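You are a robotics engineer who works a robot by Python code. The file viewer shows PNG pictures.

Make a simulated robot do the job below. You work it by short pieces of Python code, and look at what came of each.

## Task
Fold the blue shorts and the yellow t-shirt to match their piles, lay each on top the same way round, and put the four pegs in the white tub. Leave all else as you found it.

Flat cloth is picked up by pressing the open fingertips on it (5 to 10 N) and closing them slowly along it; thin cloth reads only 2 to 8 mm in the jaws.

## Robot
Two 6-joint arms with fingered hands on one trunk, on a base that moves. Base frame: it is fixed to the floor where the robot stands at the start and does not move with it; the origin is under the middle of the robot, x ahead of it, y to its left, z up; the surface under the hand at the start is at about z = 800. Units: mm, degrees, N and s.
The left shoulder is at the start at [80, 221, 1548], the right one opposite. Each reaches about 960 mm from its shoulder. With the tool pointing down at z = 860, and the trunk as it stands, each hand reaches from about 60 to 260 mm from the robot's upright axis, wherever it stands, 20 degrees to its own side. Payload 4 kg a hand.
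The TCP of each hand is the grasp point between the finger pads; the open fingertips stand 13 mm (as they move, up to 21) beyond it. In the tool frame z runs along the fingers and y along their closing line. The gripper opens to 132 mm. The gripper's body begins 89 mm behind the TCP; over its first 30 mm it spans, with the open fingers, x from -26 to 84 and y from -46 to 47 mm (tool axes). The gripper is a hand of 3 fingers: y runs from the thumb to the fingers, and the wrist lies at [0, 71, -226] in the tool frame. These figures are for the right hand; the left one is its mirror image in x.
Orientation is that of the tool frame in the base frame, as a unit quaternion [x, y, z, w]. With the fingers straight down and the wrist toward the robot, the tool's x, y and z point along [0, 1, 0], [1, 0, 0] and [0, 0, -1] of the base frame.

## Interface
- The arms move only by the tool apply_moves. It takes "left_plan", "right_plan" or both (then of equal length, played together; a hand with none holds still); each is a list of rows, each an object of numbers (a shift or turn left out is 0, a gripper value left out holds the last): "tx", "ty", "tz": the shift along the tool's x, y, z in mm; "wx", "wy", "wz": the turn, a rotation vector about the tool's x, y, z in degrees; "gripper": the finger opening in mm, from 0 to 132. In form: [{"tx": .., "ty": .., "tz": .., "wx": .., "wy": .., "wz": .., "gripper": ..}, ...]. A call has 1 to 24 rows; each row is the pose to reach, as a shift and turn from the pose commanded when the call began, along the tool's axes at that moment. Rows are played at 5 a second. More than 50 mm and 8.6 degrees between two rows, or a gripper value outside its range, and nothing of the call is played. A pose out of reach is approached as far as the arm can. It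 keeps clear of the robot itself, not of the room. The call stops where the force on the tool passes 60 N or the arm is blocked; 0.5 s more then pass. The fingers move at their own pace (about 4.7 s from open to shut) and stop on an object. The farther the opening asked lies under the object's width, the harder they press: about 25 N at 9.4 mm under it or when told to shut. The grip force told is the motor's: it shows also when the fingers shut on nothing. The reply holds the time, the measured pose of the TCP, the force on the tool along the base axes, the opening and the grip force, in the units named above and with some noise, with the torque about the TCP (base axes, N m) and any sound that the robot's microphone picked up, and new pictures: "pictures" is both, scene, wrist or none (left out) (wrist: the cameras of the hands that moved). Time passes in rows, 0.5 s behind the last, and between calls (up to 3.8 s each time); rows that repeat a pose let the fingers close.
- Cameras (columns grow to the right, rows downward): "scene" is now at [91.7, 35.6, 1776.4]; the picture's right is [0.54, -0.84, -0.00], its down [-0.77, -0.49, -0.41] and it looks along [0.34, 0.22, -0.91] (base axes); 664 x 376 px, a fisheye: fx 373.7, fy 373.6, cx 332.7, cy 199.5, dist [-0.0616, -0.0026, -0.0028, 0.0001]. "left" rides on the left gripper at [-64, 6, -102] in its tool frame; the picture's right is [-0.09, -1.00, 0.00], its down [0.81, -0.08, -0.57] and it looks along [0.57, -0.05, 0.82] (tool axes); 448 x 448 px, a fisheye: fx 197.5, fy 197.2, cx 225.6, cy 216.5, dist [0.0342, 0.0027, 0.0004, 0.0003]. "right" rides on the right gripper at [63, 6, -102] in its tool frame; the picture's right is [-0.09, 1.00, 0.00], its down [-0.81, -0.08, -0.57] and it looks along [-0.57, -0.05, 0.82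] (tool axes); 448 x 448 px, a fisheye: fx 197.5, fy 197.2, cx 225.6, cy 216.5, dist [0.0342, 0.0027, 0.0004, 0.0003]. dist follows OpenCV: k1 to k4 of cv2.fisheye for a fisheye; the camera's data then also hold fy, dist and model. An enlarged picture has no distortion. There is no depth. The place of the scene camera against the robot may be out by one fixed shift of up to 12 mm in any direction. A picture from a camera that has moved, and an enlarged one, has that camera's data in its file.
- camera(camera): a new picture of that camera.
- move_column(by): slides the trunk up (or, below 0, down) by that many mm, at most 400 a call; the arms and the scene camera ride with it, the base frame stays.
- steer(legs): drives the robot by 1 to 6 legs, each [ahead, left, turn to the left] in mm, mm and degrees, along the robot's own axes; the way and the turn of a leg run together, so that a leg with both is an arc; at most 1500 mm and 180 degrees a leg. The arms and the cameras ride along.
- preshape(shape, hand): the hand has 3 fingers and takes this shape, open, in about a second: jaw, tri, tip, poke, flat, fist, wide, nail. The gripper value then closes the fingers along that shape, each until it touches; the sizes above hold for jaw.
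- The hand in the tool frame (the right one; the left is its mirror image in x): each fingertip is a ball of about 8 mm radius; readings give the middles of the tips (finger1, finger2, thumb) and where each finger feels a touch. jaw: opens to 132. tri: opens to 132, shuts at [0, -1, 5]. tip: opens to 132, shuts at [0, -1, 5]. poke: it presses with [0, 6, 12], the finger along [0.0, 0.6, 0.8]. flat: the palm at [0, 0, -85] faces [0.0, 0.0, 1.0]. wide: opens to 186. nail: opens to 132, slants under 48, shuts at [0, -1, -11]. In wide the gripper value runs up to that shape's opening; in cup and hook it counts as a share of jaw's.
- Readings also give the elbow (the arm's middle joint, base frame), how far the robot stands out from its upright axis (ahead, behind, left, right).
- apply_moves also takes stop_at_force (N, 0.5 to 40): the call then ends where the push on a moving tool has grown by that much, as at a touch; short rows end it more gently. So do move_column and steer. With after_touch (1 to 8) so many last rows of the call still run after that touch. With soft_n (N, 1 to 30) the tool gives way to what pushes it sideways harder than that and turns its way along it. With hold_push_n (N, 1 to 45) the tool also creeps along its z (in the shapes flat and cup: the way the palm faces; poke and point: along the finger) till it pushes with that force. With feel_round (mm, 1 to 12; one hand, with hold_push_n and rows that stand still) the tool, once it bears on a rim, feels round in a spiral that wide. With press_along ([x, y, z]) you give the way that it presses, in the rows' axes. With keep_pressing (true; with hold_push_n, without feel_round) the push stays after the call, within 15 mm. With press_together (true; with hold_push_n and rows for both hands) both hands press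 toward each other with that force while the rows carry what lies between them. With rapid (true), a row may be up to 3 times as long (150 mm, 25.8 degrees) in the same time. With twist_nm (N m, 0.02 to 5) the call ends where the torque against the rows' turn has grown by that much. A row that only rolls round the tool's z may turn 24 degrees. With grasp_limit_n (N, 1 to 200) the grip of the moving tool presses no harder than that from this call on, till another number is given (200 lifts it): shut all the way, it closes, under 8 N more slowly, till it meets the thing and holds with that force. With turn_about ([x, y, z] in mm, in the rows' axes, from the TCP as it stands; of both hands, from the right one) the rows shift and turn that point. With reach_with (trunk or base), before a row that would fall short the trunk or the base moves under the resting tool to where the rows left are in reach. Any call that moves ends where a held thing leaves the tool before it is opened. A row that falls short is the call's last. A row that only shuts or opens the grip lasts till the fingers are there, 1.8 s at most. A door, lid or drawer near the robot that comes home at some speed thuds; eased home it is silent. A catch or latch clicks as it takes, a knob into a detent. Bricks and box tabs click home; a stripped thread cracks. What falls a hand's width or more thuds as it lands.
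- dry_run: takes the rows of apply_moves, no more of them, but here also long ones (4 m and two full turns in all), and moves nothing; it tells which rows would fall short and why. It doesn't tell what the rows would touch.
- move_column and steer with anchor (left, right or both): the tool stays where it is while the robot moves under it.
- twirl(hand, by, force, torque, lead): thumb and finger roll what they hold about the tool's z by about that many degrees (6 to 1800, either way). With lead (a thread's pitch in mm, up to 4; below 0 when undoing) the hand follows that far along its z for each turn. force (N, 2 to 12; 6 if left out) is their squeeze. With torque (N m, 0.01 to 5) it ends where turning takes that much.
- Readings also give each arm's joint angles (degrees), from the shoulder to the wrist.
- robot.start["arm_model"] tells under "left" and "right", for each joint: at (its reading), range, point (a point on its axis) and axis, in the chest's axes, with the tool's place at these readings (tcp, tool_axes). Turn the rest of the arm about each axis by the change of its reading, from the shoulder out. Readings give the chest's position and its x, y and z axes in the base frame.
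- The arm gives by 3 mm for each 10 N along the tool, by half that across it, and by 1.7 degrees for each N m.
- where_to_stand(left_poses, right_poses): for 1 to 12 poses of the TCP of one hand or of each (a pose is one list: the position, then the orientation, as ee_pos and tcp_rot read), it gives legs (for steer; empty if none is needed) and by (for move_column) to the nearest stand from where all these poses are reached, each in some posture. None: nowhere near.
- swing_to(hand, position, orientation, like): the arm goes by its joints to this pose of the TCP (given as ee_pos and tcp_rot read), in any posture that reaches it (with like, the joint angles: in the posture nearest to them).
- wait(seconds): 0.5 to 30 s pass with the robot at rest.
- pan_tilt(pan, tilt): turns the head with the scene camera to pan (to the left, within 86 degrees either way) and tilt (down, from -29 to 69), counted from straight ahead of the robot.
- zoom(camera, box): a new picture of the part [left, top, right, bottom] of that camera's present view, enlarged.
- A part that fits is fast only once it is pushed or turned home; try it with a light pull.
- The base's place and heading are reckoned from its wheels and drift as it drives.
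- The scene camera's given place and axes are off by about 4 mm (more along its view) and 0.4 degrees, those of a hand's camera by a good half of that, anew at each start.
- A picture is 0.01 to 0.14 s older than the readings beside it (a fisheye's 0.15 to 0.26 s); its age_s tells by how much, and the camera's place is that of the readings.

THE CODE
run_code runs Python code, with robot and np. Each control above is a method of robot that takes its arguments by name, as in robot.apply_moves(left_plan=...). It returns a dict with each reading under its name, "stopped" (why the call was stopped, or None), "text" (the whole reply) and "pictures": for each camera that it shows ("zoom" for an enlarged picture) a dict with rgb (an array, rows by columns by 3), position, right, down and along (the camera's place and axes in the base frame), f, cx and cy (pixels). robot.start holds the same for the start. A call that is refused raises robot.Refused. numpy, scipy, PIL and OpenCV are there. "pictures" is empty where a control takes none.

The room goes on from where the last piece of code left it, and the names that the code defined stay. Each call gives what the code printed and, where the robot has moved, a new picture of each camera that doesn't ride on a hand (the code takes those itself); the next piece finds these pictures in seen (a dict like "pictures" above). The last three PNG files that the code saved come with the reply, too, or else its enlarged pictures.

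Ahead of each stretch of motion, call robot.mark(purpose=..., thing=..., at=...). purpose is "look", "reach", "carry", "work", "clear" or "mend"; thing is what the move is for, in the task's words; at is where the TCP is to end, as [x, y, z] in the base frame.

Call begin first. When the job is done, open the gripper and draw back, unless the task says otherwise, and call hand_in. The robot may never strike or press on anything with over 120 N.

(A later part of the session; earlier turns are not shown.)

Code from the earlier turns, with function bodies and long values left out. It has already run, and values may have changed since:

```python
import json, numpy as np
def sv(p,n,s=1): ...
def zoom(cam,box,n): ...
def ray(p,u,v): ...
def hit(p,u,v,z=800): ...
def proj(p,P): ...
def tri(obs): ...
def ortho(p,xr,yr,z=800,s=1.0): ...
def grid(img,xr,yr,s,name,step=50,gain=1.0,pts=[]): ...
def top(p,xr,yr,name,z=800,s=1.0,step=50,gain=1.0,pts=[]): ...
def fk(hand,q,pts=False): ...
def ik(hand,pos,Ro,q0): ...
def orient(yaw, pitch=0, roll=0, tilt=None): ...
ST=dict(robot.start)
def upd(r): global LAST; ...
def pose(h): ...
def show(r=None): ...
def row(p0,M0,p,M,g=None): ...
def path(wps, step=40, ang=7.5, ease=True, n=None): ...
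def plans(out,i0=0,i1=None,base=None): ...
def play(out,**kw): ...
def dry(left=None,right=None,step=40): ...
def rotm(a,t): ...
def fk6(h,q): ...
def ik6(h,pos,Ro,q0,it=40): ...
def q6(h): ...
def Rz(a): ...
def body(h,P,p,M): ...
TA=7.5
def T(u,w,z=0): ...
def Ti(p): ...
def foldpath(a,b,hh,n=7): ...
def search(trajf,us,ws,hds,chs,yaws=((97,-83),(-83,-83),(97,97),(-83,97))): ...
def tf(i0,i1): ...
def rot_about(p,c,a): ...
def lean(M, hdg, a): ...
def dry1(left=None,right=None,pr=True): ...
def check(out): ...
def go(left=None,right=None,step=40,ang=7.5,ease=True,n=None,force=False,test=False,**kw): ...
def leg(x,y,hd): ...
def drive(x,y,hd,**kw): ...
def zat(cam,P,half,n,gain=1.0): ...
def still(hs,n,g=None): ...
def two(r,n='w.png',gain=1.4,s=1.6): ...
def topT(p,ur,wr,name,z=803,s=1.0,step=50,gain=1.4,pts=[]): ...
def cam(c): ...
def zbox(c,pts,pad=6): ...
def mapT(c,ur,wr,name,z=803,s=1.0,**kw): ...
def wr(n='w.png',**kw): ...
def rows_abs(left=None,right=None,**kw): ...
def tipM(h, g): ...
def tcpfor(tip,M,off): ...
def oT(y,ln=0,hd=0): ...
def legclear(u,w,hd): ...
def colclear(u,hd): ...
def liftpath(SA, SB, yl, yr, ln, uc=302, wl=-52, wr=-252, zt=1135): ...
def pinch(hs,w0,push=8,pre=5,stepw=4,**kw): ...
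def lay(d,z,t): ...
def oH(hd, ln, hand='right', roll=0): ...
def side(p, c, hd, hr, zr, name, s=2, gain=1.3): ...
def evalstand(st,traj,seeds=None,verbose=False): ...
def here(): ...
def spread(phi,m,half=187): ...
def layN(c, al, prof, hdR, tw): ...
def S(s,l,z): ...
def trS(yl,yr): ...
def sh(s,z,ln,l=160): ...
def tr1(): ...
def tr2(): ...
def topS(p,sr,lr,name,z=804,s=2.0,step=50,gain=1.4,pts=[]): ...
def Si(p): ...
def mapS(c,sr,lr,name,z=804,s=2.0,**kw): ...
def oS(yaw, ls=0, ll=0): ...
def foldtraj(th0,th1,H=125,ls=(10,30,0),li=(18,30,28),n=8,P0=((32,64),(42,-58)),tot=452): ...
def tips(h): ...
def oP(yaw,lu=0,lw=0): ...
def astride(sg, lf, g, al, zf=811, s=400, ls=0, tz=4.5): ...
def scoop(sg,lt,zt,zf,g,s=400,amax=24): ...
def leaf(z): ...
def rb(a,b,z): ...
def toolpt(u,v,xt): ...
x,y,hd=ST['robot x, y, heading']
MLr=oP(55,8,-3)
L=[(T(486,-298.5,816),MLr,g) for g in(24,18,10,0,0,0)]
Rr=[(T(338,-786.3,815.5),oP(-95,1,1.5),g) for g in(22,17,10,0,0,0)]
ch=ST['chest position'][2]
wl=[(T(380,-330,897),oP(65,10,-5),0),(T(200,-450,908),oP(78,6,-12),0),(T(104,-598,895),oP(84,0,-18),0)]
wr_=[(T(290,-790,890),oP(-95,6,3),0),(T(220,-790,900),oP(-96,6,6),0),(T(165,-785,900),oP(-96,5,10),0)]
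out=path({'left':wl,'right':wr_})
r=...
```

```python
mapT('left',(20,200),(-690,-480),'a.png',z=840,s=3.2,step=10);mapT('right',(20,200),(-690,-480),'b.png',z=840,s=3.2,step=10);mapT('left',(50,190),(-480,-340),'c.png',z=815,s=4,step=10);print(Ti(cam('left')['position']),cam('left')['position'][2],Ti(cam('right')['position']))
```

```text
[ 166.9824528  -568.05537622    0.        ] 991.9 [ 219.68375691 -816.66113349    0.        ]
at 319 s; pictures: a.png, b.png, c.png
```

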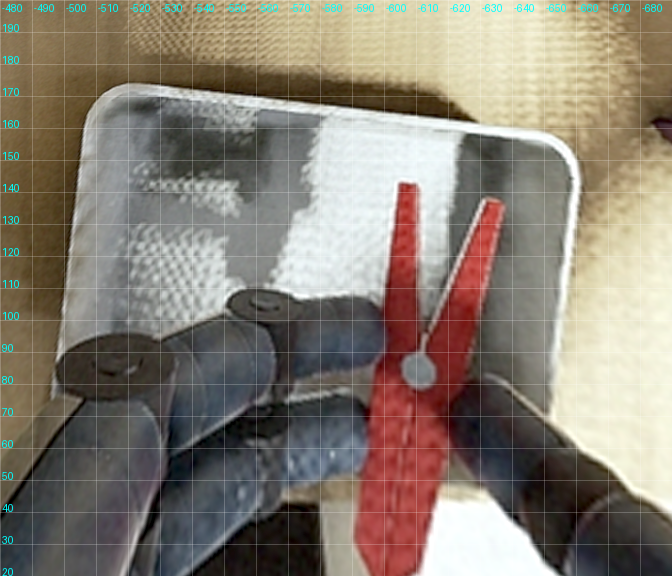

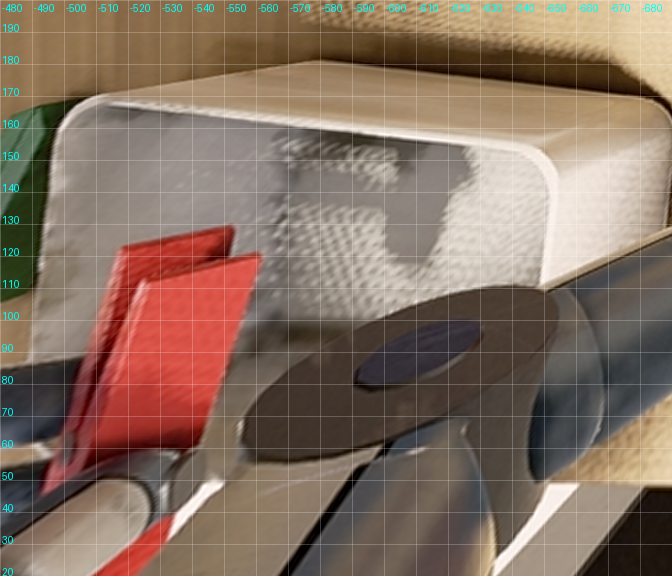

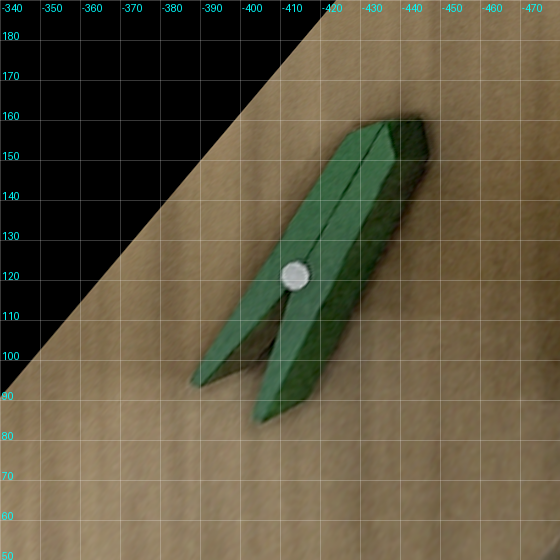

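```python
et=Rz(TA-6)@np.array([0,1.,0]);ea=Rz(TA-6)@np.array([1.,0,0]);TC=T(108,-578)
def tub(off,z,a=0): return TC+et*off+ea*a+[0,0,z]
Mt=lean(orient(84+TA),-96+TA,25)
robot.mark(purpose='carry',thing='red peg',at=tub(-28,825,-2).tolist())
L=[(tub(-24,870,-2),lean(orient(84+TA),-96+TA,22),0),(tub(-27,845,-2),Mt,0),(tub(-28,831,-2),Mt,0),(tub(-28,825,-2),Mt,0),(tub(-27,825,-2),Mt,22),(tub(-25,826,-2),Mt,28),(tub(-24,828,-2),Mt,28)]
r=rows_abs(left=L,pictures='wrist');show();two(r,'w0.png')
```

```text
left [ 492.3 -531.7  828. ] yaw 91 z [ 0.02 -0.42 -0.91] F [0.5, 0.2, 0.5] w 27.7 g 0.1 q [-37, -18, 0, 87, 73, -57, 80]
right [ 576.1 -705.3  901. ] yaw -88 z [ 0.06  0.18 -0.98] F [0.7, 0.4, 0.2] w 19.8 g 9.6 q [39, -22, 0, 109, 46, -108, 65]
t 321.4 base [241.5, -504.9, 10.5] chest 1529.2 stopped: None
   right_touch [[11.2, 8.8, 4.3], [-12.3, 10.3, 4.3], [-1.0, -8.0, 1.4]]
   left joints allow a turn about the tool's z of [290.0, -40.0]
at 321 s; pictures: scene, w0.png
```

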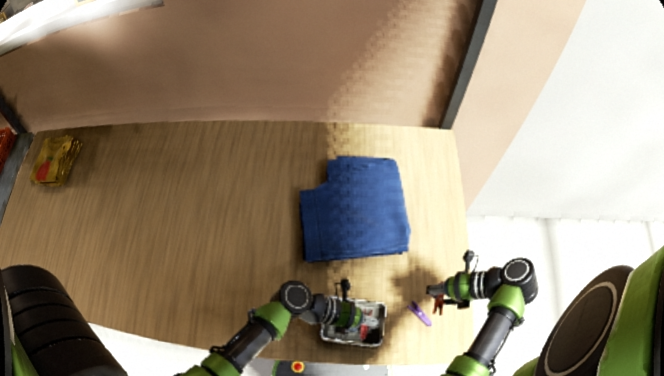

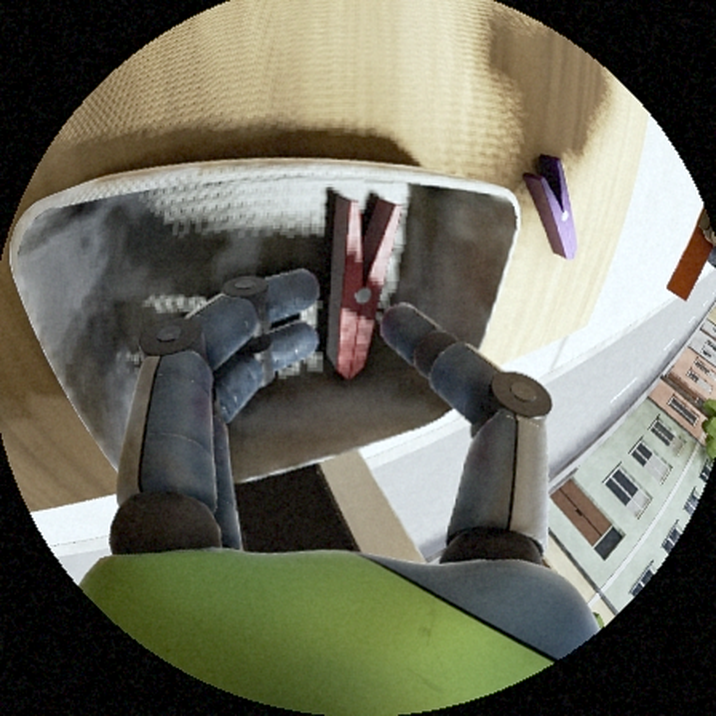

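```python
robot.mark(purpose='carry',thing='orange peg',at=tub(28,825,2).tolist())
Mt2=lean(orient(-96+TA),84+TA,25);MLg=oP(58.5,0,0)
wl=[(tub(-14,872,-2),lean(orient(84+TA),-96+TA,20),28),(T(120,-500,890),oP(72,3,-10),32),(T(127,-425,875),oP(60,1,-2),32),(T(127.5,-417,850),MLg,32)]
wr_=[(T(155,-765,898),oP(-96,5,12),0),(T(130,-690,895),oP(-96,3,16),0),(tub(5,885,2),lean(orient(-96+TA),84+TA,22),0),(tub(24,862,2),Mt2,0)]
out=path({'left':wl,'right':wr_},step=30);print(evalstand((x,y,hd,ch),out))
if go(left=wl,right=wr_,step=30,test=True):
    r=go(left=wl,right=wr_,step=30,pictures='wrist');show();two(r)
    mapT('left',(50,190),(-480,-340),'c.png',z=815,s=4,step=10)
```

```text
(0.4, 68, -37, 6)
11 rows right hand would fall short: row 2, 3, 4, 5, 6, 7, 8, 9, 10, 11 (row 2: the arm would meet the robot's body; short by 8.0 mm and 1.0 degrees; another posture of the arm reaches the last pose; with reach_with the robot looks for a place from which the rows are in reach)
at 321 s; pictures: scene
```

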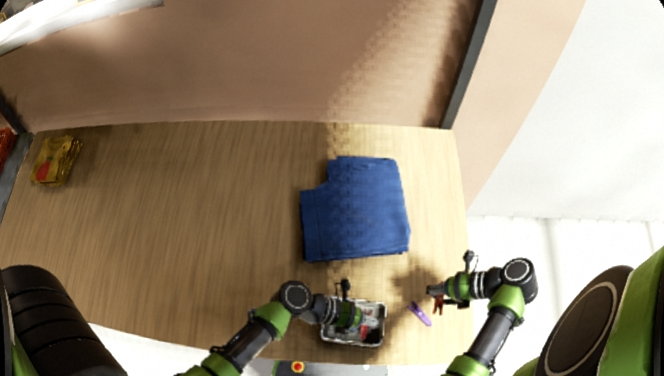

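```python
wr_=[(T(172,-750,895),oP(-94,3,6),0),(T(160,-665,888),oP(-94,0,8),0),(tub(5,878,10),lean(orient(-96+TA),84+TA,14),0),(tub(24,860,2),lean(orient(-96+TA),84+TA,21),0)]
out=path({'left':wl,'right':wr_},step=30);print(evalstand((x,y,hd,ch),out))
print(evalstand((x,y,hd,ch),{'right':[w_[:2] for w_ in wr_]+[(tub(28,825,2),Mt2)]},verbose=True))
go(left=wl,right=wr_,step=30,test=True)
```

```text
(0.4, 69, -10, 9)
0 right [ 25. -24. 110.  45. -99.  73.] 0.1 elbow [ -30. -171. -358.]
1 right [  5. -26. 110.  48. -85.  87.] 0.0 elbow [ -55. -210. -354.]
2 right [-19. -31. 109.  55. -60.  97.] 0.0 elbow [ -75. -273. -342.]
3 right [-19. -30. 102.  67. -57.  87.] 0.1 elbow [ -72. -272. -343.]
4 right [-16. -28.  92.  75. -58.  75.] 0.1 elbow [ -58. -260. -350.]
(0.1, 1000000000, -8, 14)
10 rows right hand would fall short: row 2, 3, 4, 5, 6, 7, 8, 9, 10 (row 2: the arm would meet the robot's body; short by 9.0 mm and 1.0 degrees; another posture of the arm reaches the last pose; with reach_with the robot looks for a place from which the rows are in reach)
at 321 s; pictures: scene
```

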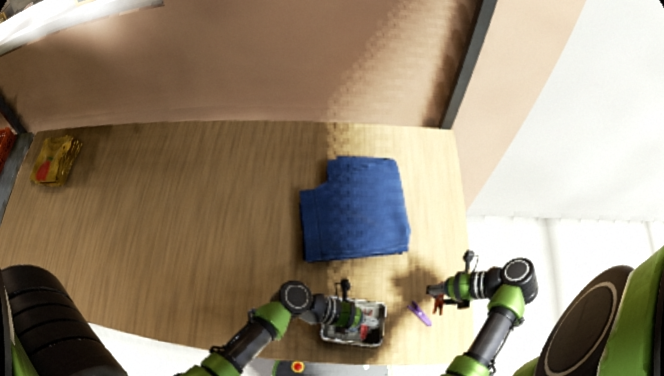

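```python
res=[]
for u1 in(185,200):
  for lu in(2,-2):
    for yw in(-92,-84):
      for u2 in(165,185):
        w_=[(T(u1,-750,895),oP(yw,lu,6),0),(T(u2,-660,888),oP(yw,lu-3,7),0),(tub(5,878,14),lean(orient(-94+TA),84+TA,12),0),(tub(24,860,2),lean(orient(-96+TA),84+TA,21),0)]
        out=path({'left':wl,'right':w_},step=30);e=evalstand((x,y,hd,ch),out);res.append((e,u1,lu,yw,u2,w_))
for e in sorted(res,key=lambda t:-t[0][2])[:16]:print(e[:5],go(left=wl,right=e[5],step=30,test=True))
```

```text
11 rows every row is in reach
((0.2, 69, 10, 6), 200, -2, -84, 165) True
11 rows every row is in reach
((0.2, 69, 10, 6), 200, -2, -84, 185) True
11 rows every row is in reach
((0.2, 69, 9, 8), 200, -2, -92, 165) True
11 rows every row is in reach
((0.2, 69, 9, 8), 200, -2, -92, 185) True
11 rows every row is in reach
((0.2, 69, 7, 7), 200, 2, -84, 165) True
11 rows every row is in reach
((0.2, 69, 7, 7), 200, 2, -84, 185) True
11 rows every row is in reach
((0.2, 69, 5, 6), 185, -2, -84, 165) True
11 rows every row is in reach
((0.2, 69, 5, 6), 185, -2, -84, 185) True
11 rows every row is in reach
((0.2, 69, 4, 9), 200, 2, -92, 165) True
11 rows every row is in reach
((0.2, 69, 4, 9), 200, 2, -92, 185) True
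11 rows every row is in reach
((0.2, 69, 3, 8), 185, -2, -92, 165) True
11 rows every row is in reach
((0.2, 69, 3, 8), 185, -2, -92, 185) True
11 rows every row is in reach
((0.2, 69, 1, 7), 185, 2, -84, 165) True
11 rows every row is in reach
((0.2, 69, 1, 7), 185, 2, -84, 185) True
11 rows every row is in reach
((0.2, 69, -2, 9), 185, 2, -92, 165) True
11 rows every row is in reach
((0.2, 69, -2, 9), 185, 2, -92, 185) True
at 321 s; pictures: scene
```

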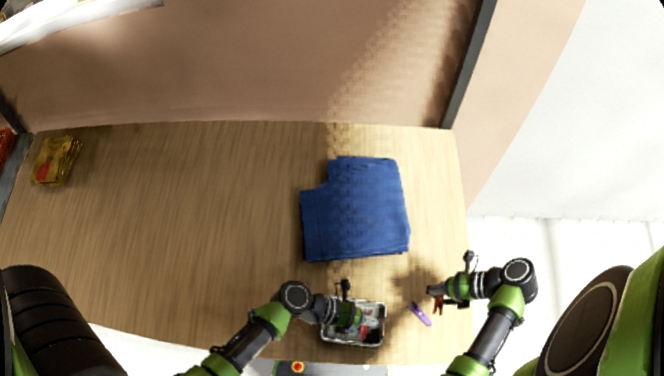

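```python
wr_=[e[5] for e in res if e[1:5]==(185,-2,-92,165)][0]
r=go(left=wl,right=wr_,step=30,pictures='wrist');show();two(r)
mapT('left',(50,190),(-480,-340),'c.png',z=815,s=4,step=10);mapT('right',(20,200),(-690,-480),'b.png',z=844,s=3.2,step=10);
```

```text
left [ 489.8 -345.5  850.4] yaw 66 z [-0.  0. -1.] F [0.2, 0.2, 0.5] w 32.3 g 0.0 q [-13, -20, 0, 102, 37, -97, 68]
right [ 493.3 -483.3  860.1] yaw -88 z [-0.01  0.36 -0.93] F [1.3, 0.3, -0.1] w 19.5 g 10.0 q [-18, -31, 0, 103, 66, -58, 86]
t 324.2 base [241.5, -504.9, 10.5] chest 1529.2 stopped: None
   right_touch [[10.4, 9.0, 4.1], [-12.3, 10.1, 4.1], [-0.4, -9.1, 1.7]]
   left joints allow a turn about the tool's z of [40.0, -90.0]
   right joints allow a turn about the tool's z of [30.0, -290.0]
at 324 s; pictures: scene, w.png, c.png, b.png
```

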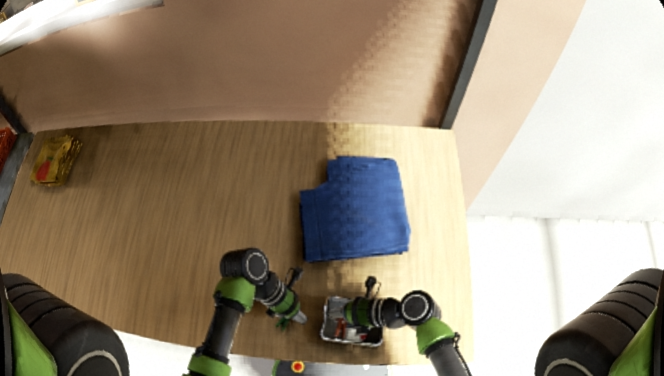

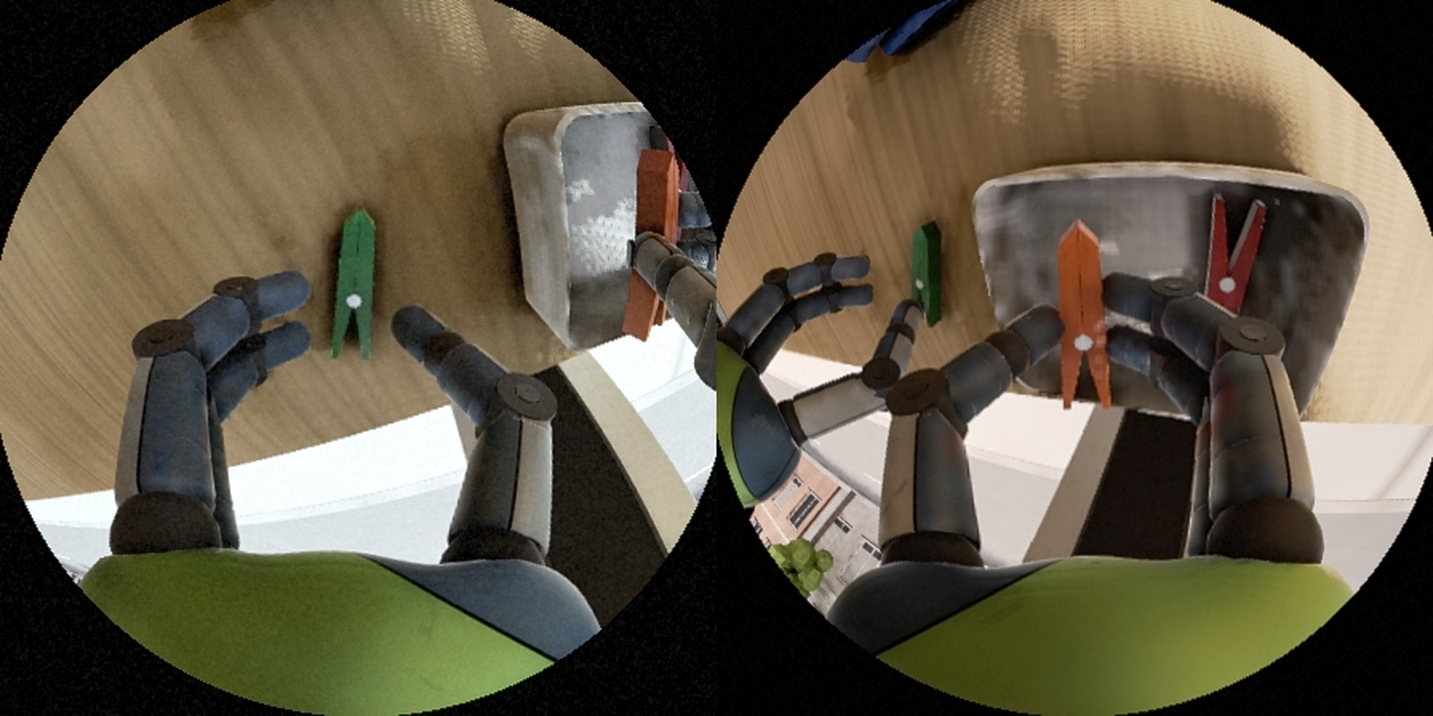

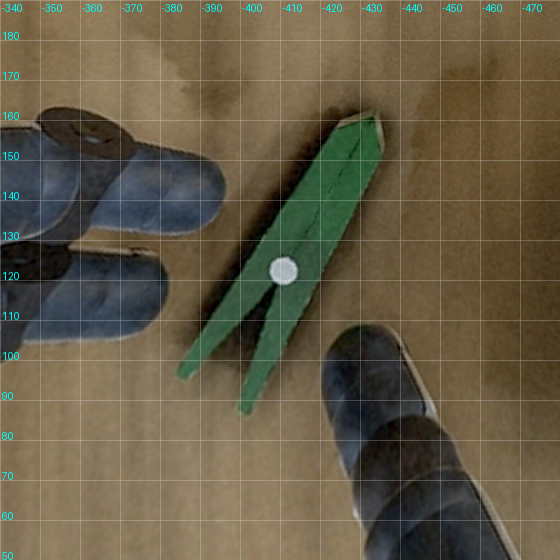

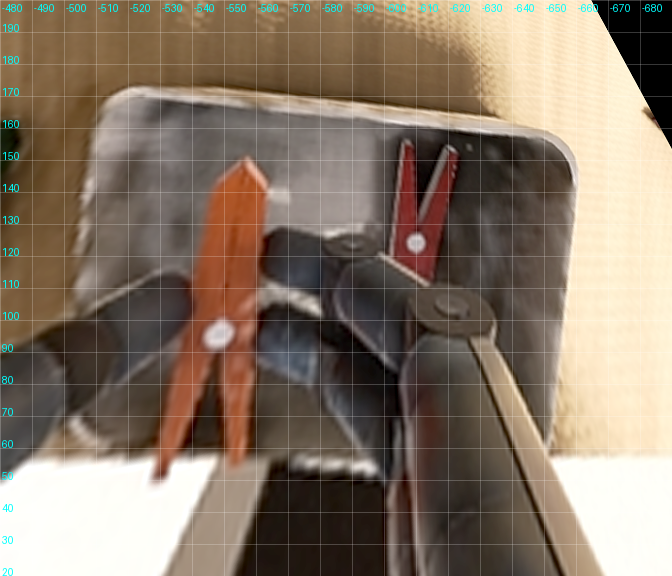

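```python
G=lambda z:T(128,-414.7,z)
L=[(G(838),MLg,32),(G(824),MLg,32),(G(815.8),MLg,32),(G(815.8),MLg,25),(G(815.5),MLg,18),(G(815.5),MLg,8),(G(815.5),MLg,0),(G(815.5),MLg,0)]
Rr=[(tub(26,848,2),lean(orient(-96+TA),84+TA,24),0),(tub(28,836,2),Mt2,0),(tub(28,828,2),Mt2,0),(tub(28,825,2),Mt2,0),(tub(27,825,2),Mt2,24),(tub(25,826,2),Mt2,29),(tub(24,828,2),Mt2,29),(tub(22,836,2),Mt2,29)]
r=rows_abs(left=L,right=Rr,pictures='wrist');show();two(r)
```

```text
left [ 491.3 -343.3  815.6] yaw 66 z [-0.  0. -1.] F [0.5, 0.6, 0.2] w 17.2 g 10.0 q [-12, -18, 0, 94, 36, -93, 64]
right [ 493.9 -486.4  835.7] yaw -89 z [-0.01  0.42 -0.91] F [0.6, 0.2, -0.4] w 29.0 g 0.1 q [-13, -29, 0, 95, 74, -60, 76]
t 327.3 base [241.5, -504.9, 10.5] chest 1529.2 stopped: None
   left_touch [[-11.0, 8.9, 4.3], [12.2, 8.6, 3.6], [1.3, -8.3, 3.1]]
   left joints allow a turn about the tool's z of [60.0, -80.0]
   right joints allow a turn about the tool's z of [40.0, -290.0]
at 327 s; pictures: scene, w.png
```

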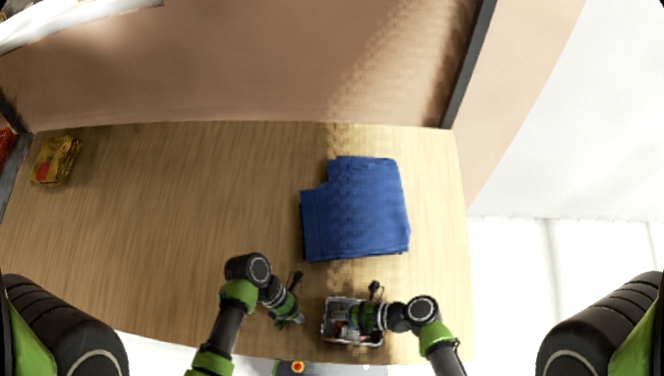

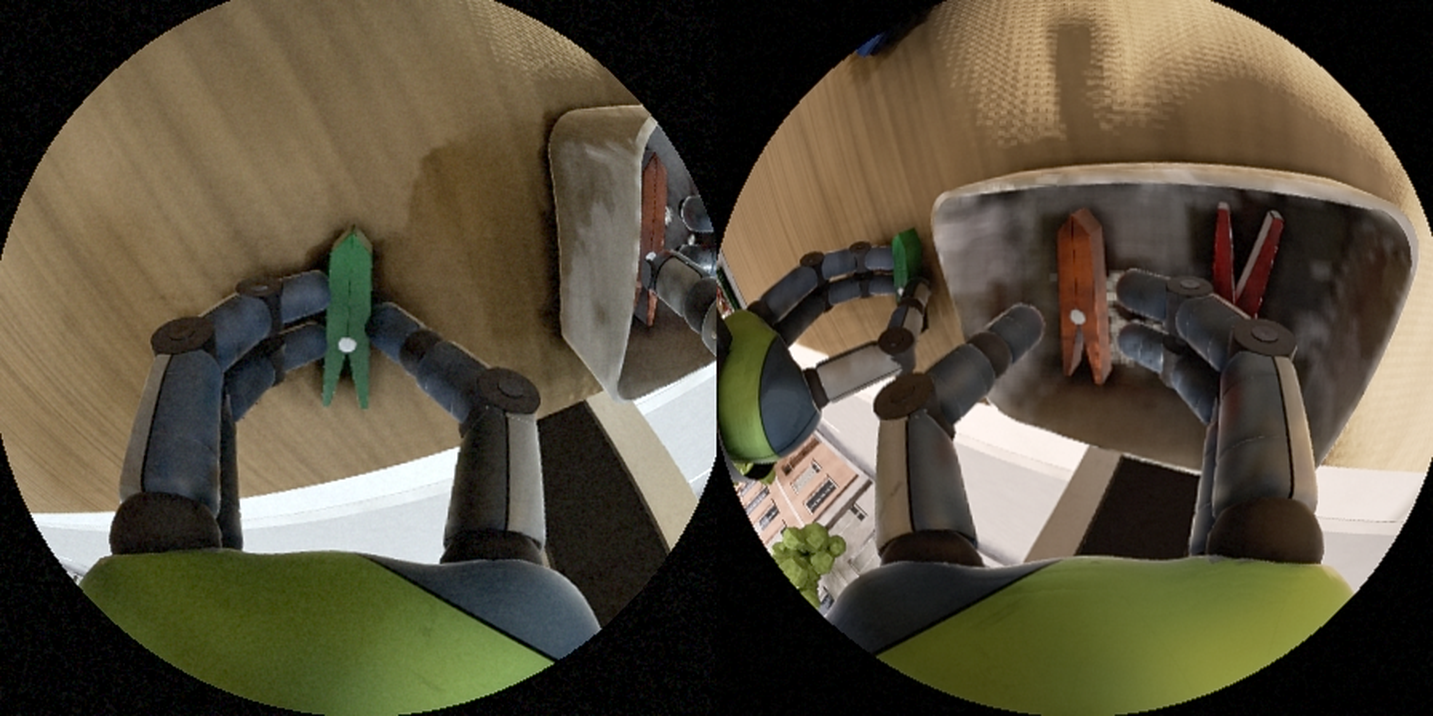

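```python
robot.mark(purpose='carry',thing='green peg',at=tub(9,832,2).tolist())
MRp=oP(-48.4,2,0);Mt3=lean(orient(84+TA),-96+TA,6)
wl=[(T(128,-417,850),oP(60,1,-1),0),(T(124,-445,876),oP(68,2,-4),0),(T(116,-515,880),oP(78,1,-6),0),(tub(10,862,2),Mt3,0)]
wr_=[(tub(8,872,6),lean(orient(-92+TA),84+TA,14),29),(T(140,-650,882),oP(-78,0,7),31),(T(145,-735,870),oP(-58,3,3),32),(T(137,-758,850),oP(-48.4,4,1),32)]
out=path({'left':wl,'right':wr_},step=30);print(evalstand((x,y,hd,ch),out))
if go(left=wl,right=wr_,step=30,test=True):
    r=go(left=wl,right=wr_,step=30,pictures='wrist');show();two(r)
    mapT('right',(70,210),(-830,-690),'c.png',z=815,s=4,step=10);mapT('left',(20,200),(-690,-480),'b.png',z=818,s=3.2,step=10);
```

```text
(0.5, 76, 10, 2)
11 rows every row is in reach
left [ 494.1 -498.6  861.7] yaw 92 z [ 0.01 -0.1  -0.99] F [0.5, 0.6, 0.2] w 17.2 g 9.8 q [-43, -19, 0, 101, 43, -61, 110]
right [ 546.  -682.1  849.5] yaw -41 z [ 0.07  0.03 -1.  ] F [-0.2, 0.2, 0.8] w 32.3 g 0.1 q [18, -22, 0, 103, 24, -111, 34]
t 330.0 base [241.5, -504.9, 10.5] chest 1529.2 stopped: None
   left_touch [[-11.5, 9.1, 3.6], [11.2, 9.1, 5.2], [1.2, -8.4, 3.1]]
   left joints allow a turn about the tool's z of [90.0, -40.0]
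   right joints allow a turn about the tool's z of [0.0, -10.0]
at 330 s; pictures: scene, w.png, c.png, b.png
```

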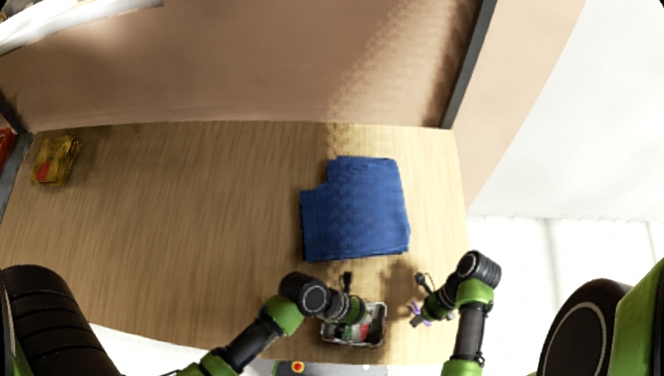

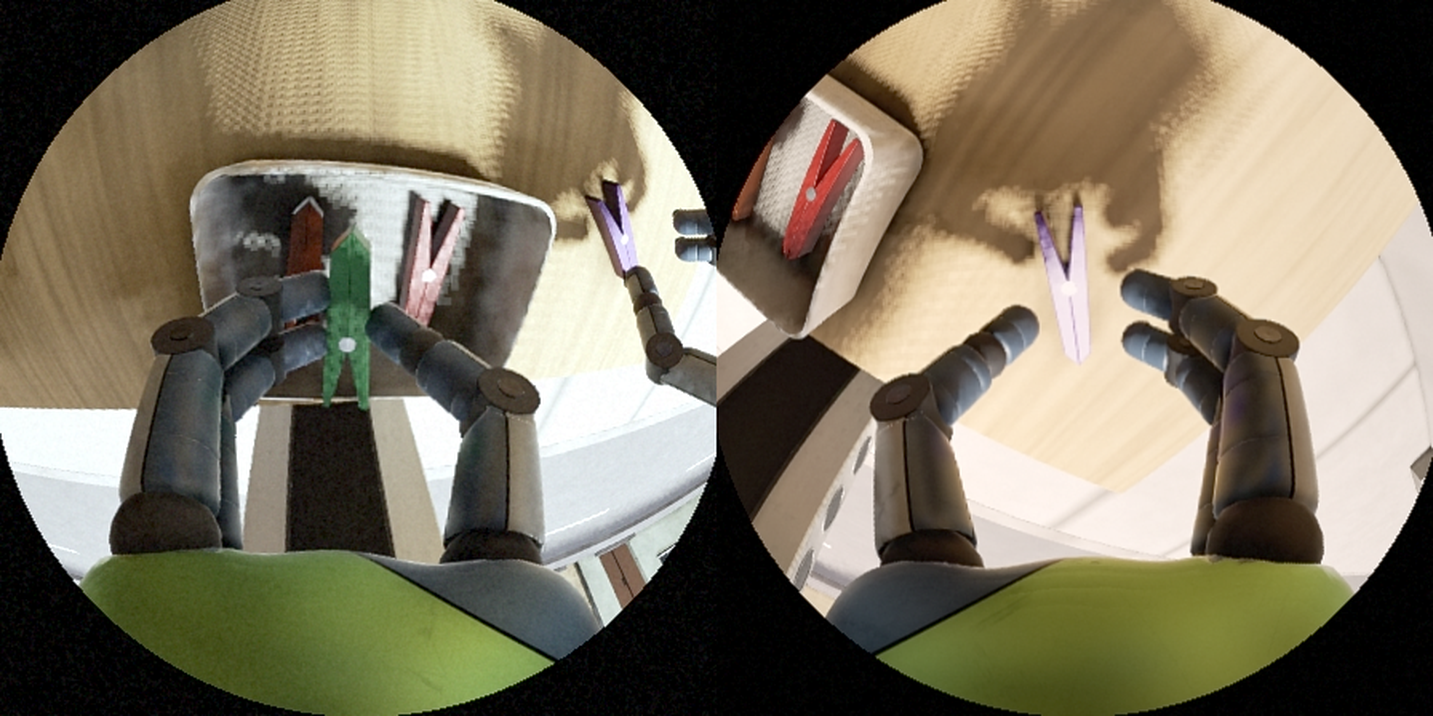

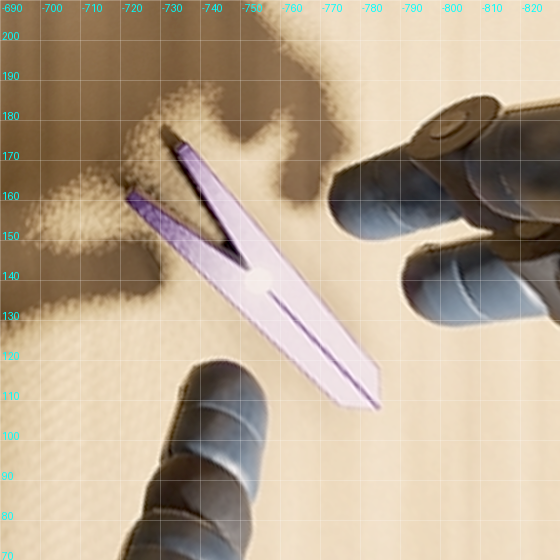

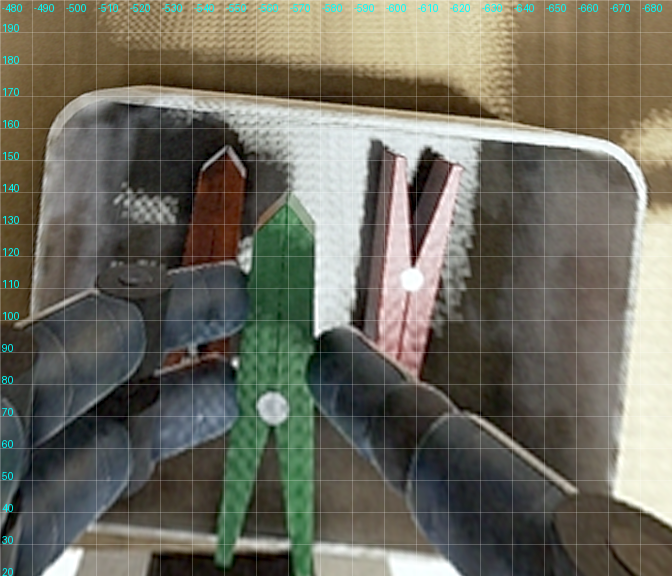

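```python
MRp=oP(-46.5,2,1);Mt3=lean(orient(84+TA),-96+TA,2)
G=lambda z:T(135,-759,z)
Rr=[(G(838),oP(-46.5,3,1),32),(G(824),MRp,32),(G(815.8),MRp,32),(G(815.8),MRp,25),(G(815.5),MRp,18),(G(815.5),MRp,8),(G(815.5),MRp,0),(G(815.5),MRp,0)]
L=[(tub(11,850,2),lean(orient(84+TA),-96+TA,4),0),(tub(11,840,2),Mt3,0),(tub(11,834,2),Mt3,0),(tub(11,832,2),Mt3,0),(tub(11,832,2),Mt3,23),(tub(11,832,2),Mt3,27),(tub(11,834,2),Mt3,27),(tub(11,842,2),Mt3,27)]
r=rows_abs(left=L,right=Rr,pictures='wrist');show();two(r)
```

```text
left [ 494.4 -496.4  841.9] yaw 92 z [ 0.   -0.04 -1.  ] F [0.6, 0.5, -0.3] w 26.7 g 0.1 q [-45, -17, 0, 97, 39, -59, 112]
right [ 543.3 -683.9  815.8] yaw -39 z [ 0.03  0.02 -1.  ] F [0.3, 0.0, -0.2] w 16.5 g 9.2 q [18, -20, 0, 95, 22, -108, 32]
t 333.4 base [241.5, -504.9, 10.5] chest 1529.2 stopped: None
   right_touch [[12.8, 9.2, 3.7], [-11.1, 9.7, 3.9], [1.5, -7.7, 3.2]]
   left joints allow a turn about the tool's z of [100.0, -40.0]
   right joints allow a turn about the tool's z of [30.0, -210.0]
at 333 s; pictures: scene, w.png
```

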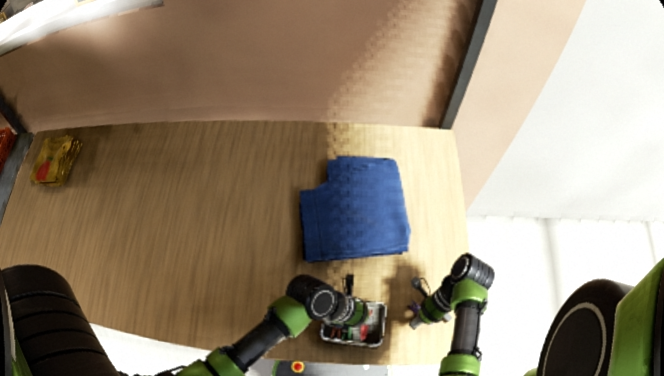

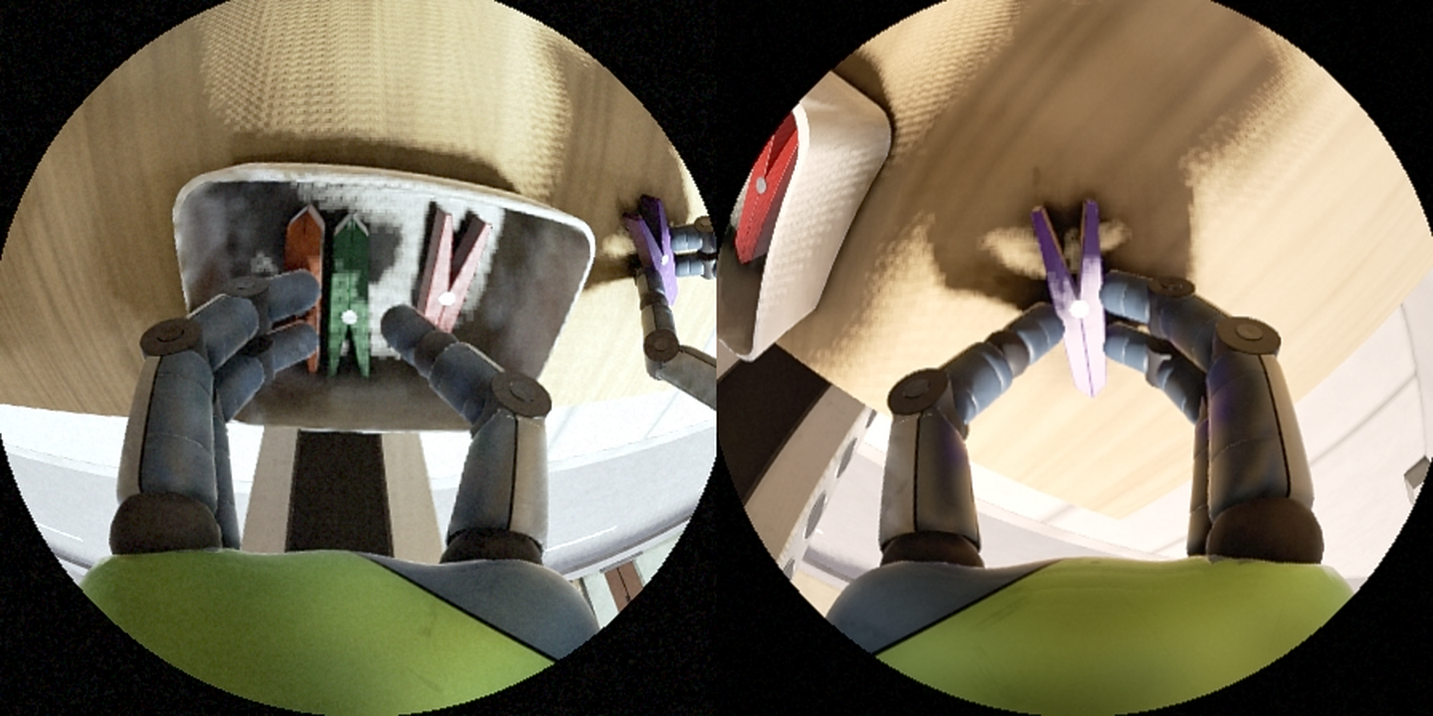

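```python
robot.mark(purpose='carry',thing='purple peg',at=tub(-9,832,-2).tolist())
Mt4=lean(orient(-96+TA),84+TA,3)
wl=[(tub(14,878,2),lean(orient(84+TA),-96+TA,4),27),(T(135,-490,905),oP(82,4,-4),36),(T(175,-390,925),oP(80,8,-3),46),(T(210,-310,935),oP(80,10,-2),56)]
wr_=[(T(138,-757,848),oP(-48,4,1),0),(T(146,-725,874),oP(-60,3,3),0),(T(136,-650,880),oP(-80,0,5),0),(tub(-9,862,-2),Mt4,0)]
out=path({'left':wl,'right':wr_},step=30);print(evalstand((x,y,hd,ch),out))
if go(left=wl,right=wr_,step=30,test=True):
    r=go(left=wl,right=wr_,step=30,pictures='wrist');show();two(r)
    mapT('right',(20,200),(-690,-480),'b.png',z=818,s=3.2,step=10);
```

```text
(0.5, 102, 10, 2)
12 rows every row is in reach
left [ 559.4 -229.5  935.4] yaw 87 z [ 0.17 -0.01 -0.99] F [0.6, -0.1, 0.3] w 55.4 g 0.1 q [15, -17, 0, 113, 41, -105, 66]
right [ 490.2 -516.7  861.4] yaw -89 z [ 0.    0.05 -1.  ] F [0.5, 0.7, -0.1] w 16.5 g 10.0 q [-29, -31, 0, 110, 40, -56, 112]
t 336.5 base [241.5, -504.9, 10.5] chest 1529.2 stopped: None
   right_touch [[11.9, 8.7, 4.2], [-10.6, 9.1, 3.9], [0.8, -8.1, 3.6]]
   left joints allow a turn about the tool's z of [20.0, -30.0]
   right joints allow a turn about the tool's z of [30.0, -90.0]
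at 337 s; pictures: scene, w.png, b.png
```

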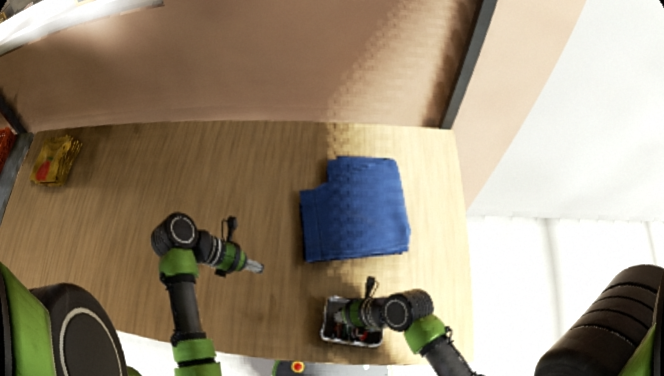

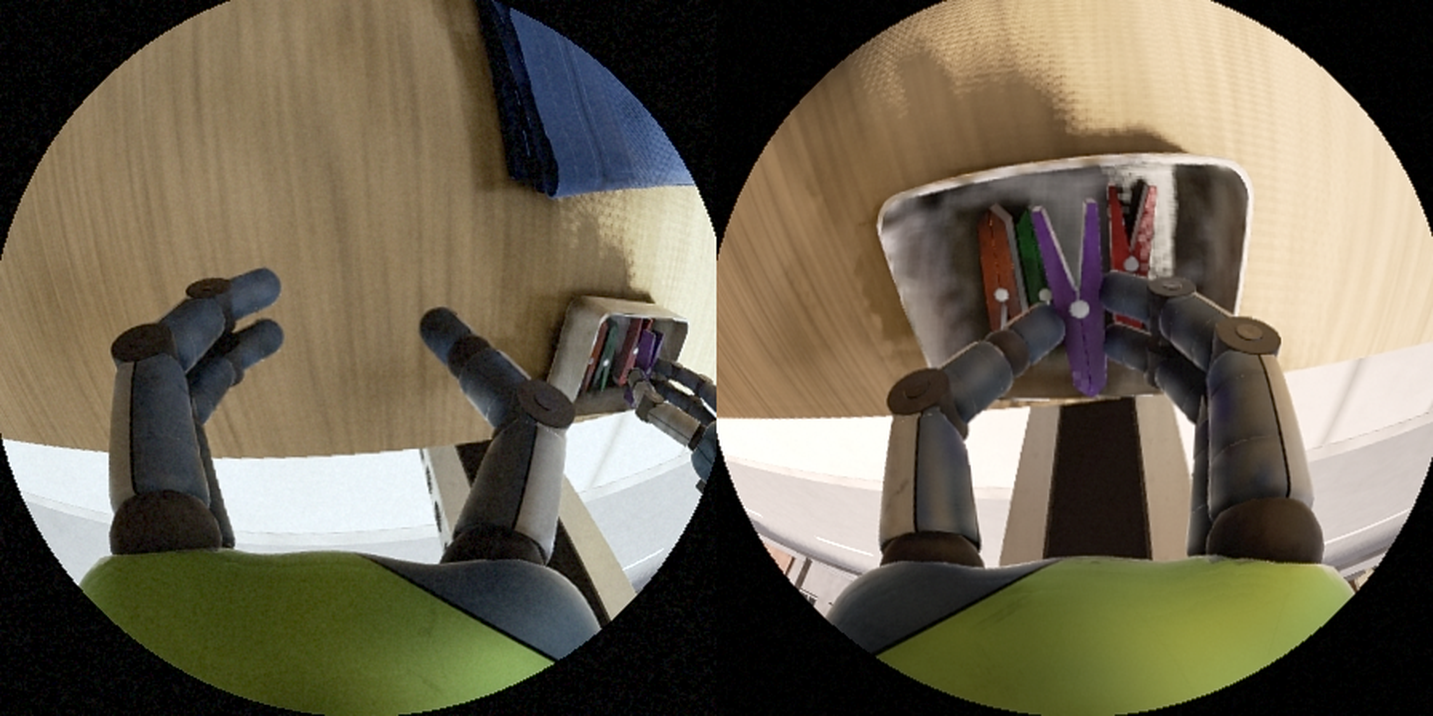

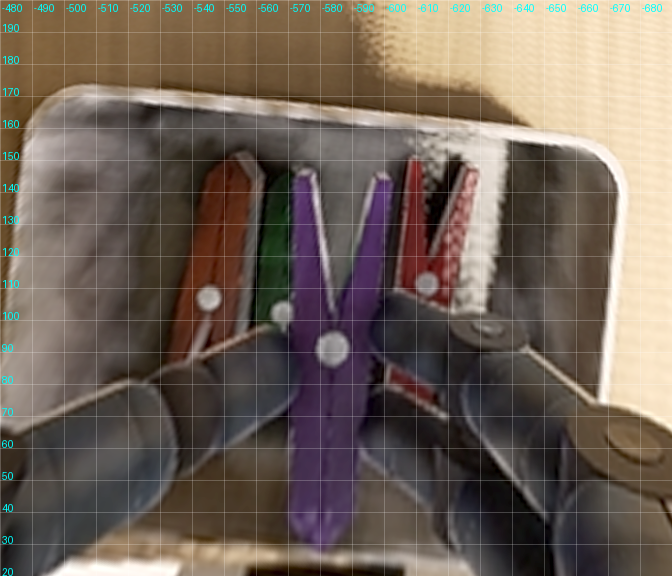

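```python
Mt4=lean(orient(-99+TA),84+TA,2)
Rr=[(tub(-11,850,-2),lean(orient(-98+TA),84+TA,2),0),(tub(-12,840,-2),Mt4,0),(tub(-12,834,-2),Mt4,0),(tub(-12,832,-2),Mt4,0),(tub(-12,832,-2),Mt4,23),(tub(-12,832,-2),Mt4,27),(tub(-12,834,-2),Mt4,27),(tub(-12,842,-2),Mt4,27)]
r=rows_abs(right=Rr,pictures='wrist');two(r,'w0.png')
robot.mark(purpose='clear',thing='pegs',at=T(235,-740,935).tolist())
wr_=[(tub(-13,880,4),lean(orient(-97+TA),84+TA,3),27),(T(185,-665,915),oP(-90,3,3),40),(T(240,-745,935),oP(-85,8,4),56)]
out=path({'right':wr_},step=30);print(evalstand((x,y,hd,ch),out))
if go(right=wr_,step=30,test=True):
    r=go(right=wr_,step=30);show()
    zat('scene',TC+[0,0,830],35,'z1.png',1.3);zat('scene',T(430,-580,850),75,'z2.png',1.3)
```

```text
(0.3, 1000000000, 28, 11)
10 rows every row is in reach
left [ 560.  -229.6  935.2] yaw 87 z [ 0.17 -0.01 -0.99] F [0.1, 0.0, 0.4] w 55.4 g 0.0 q [15, -17, 0, 113, 41, -105, 66]
right [ 644.1 -656.8  935. ] yaw -77 z [ 0.13  0.09 -0.99] F [0.0, 0.9, 1.0] w 55.4 g 0.0 q [19, -17, 0, 112, 44, -102, 73]
t 341.7 base [241.5, -504.9, 10.5] chest 1529.2 stopped: None
   right joints allow a turn about the tool's z of [30.0, -20.0]
at 342 s; pictures: scene, w0.png, z1.png, z2.png
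```

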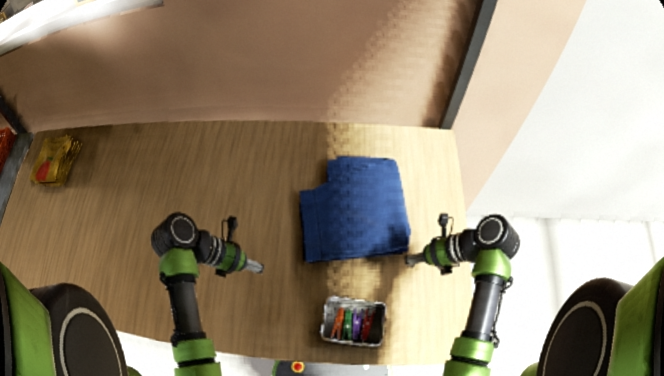

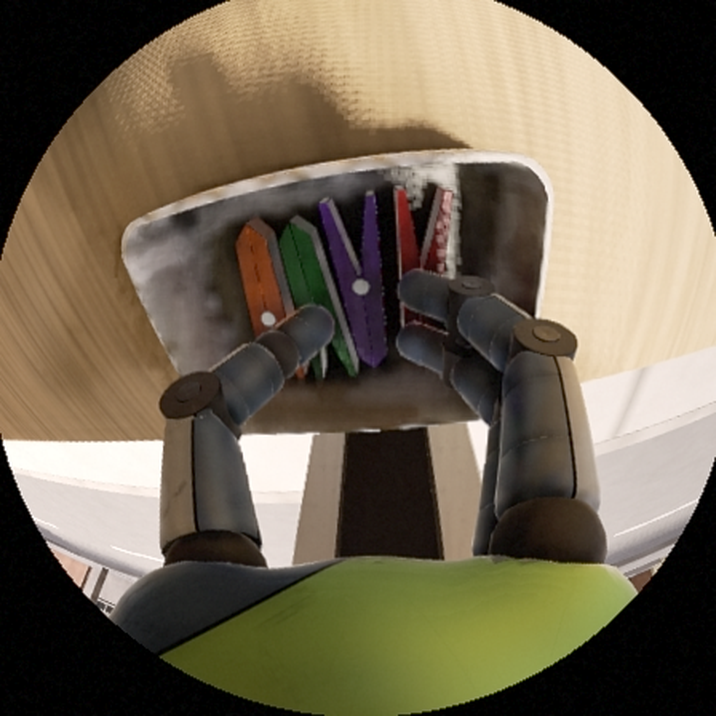

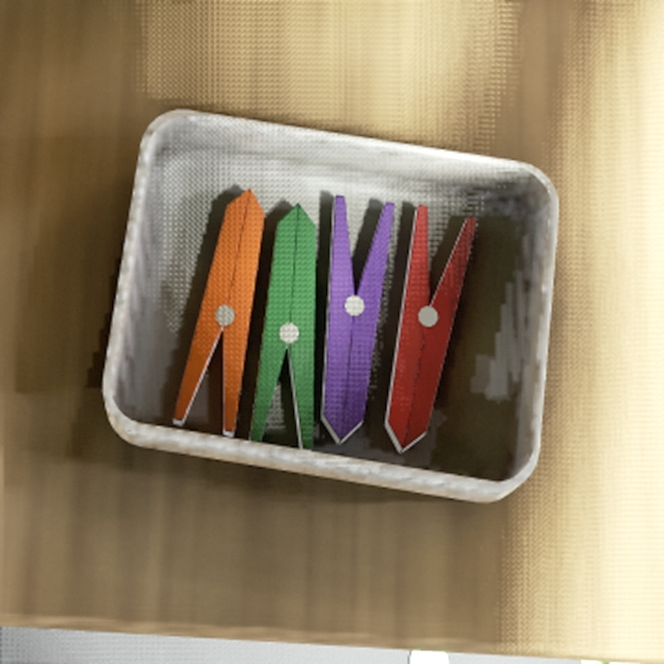

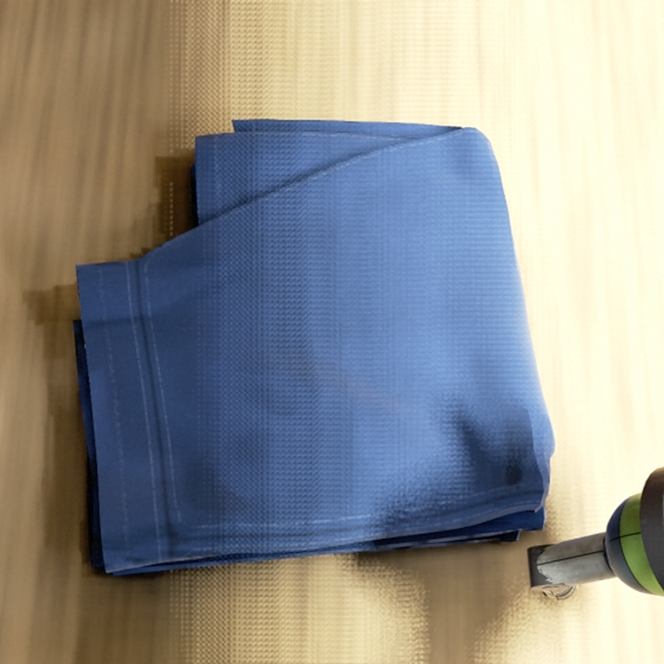

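```python
zat('scene',T(580,600,840),36,'z1.png',1.6);wr('w.png')
```

```text
at 342 s; pictures: z1.png, w.png
```

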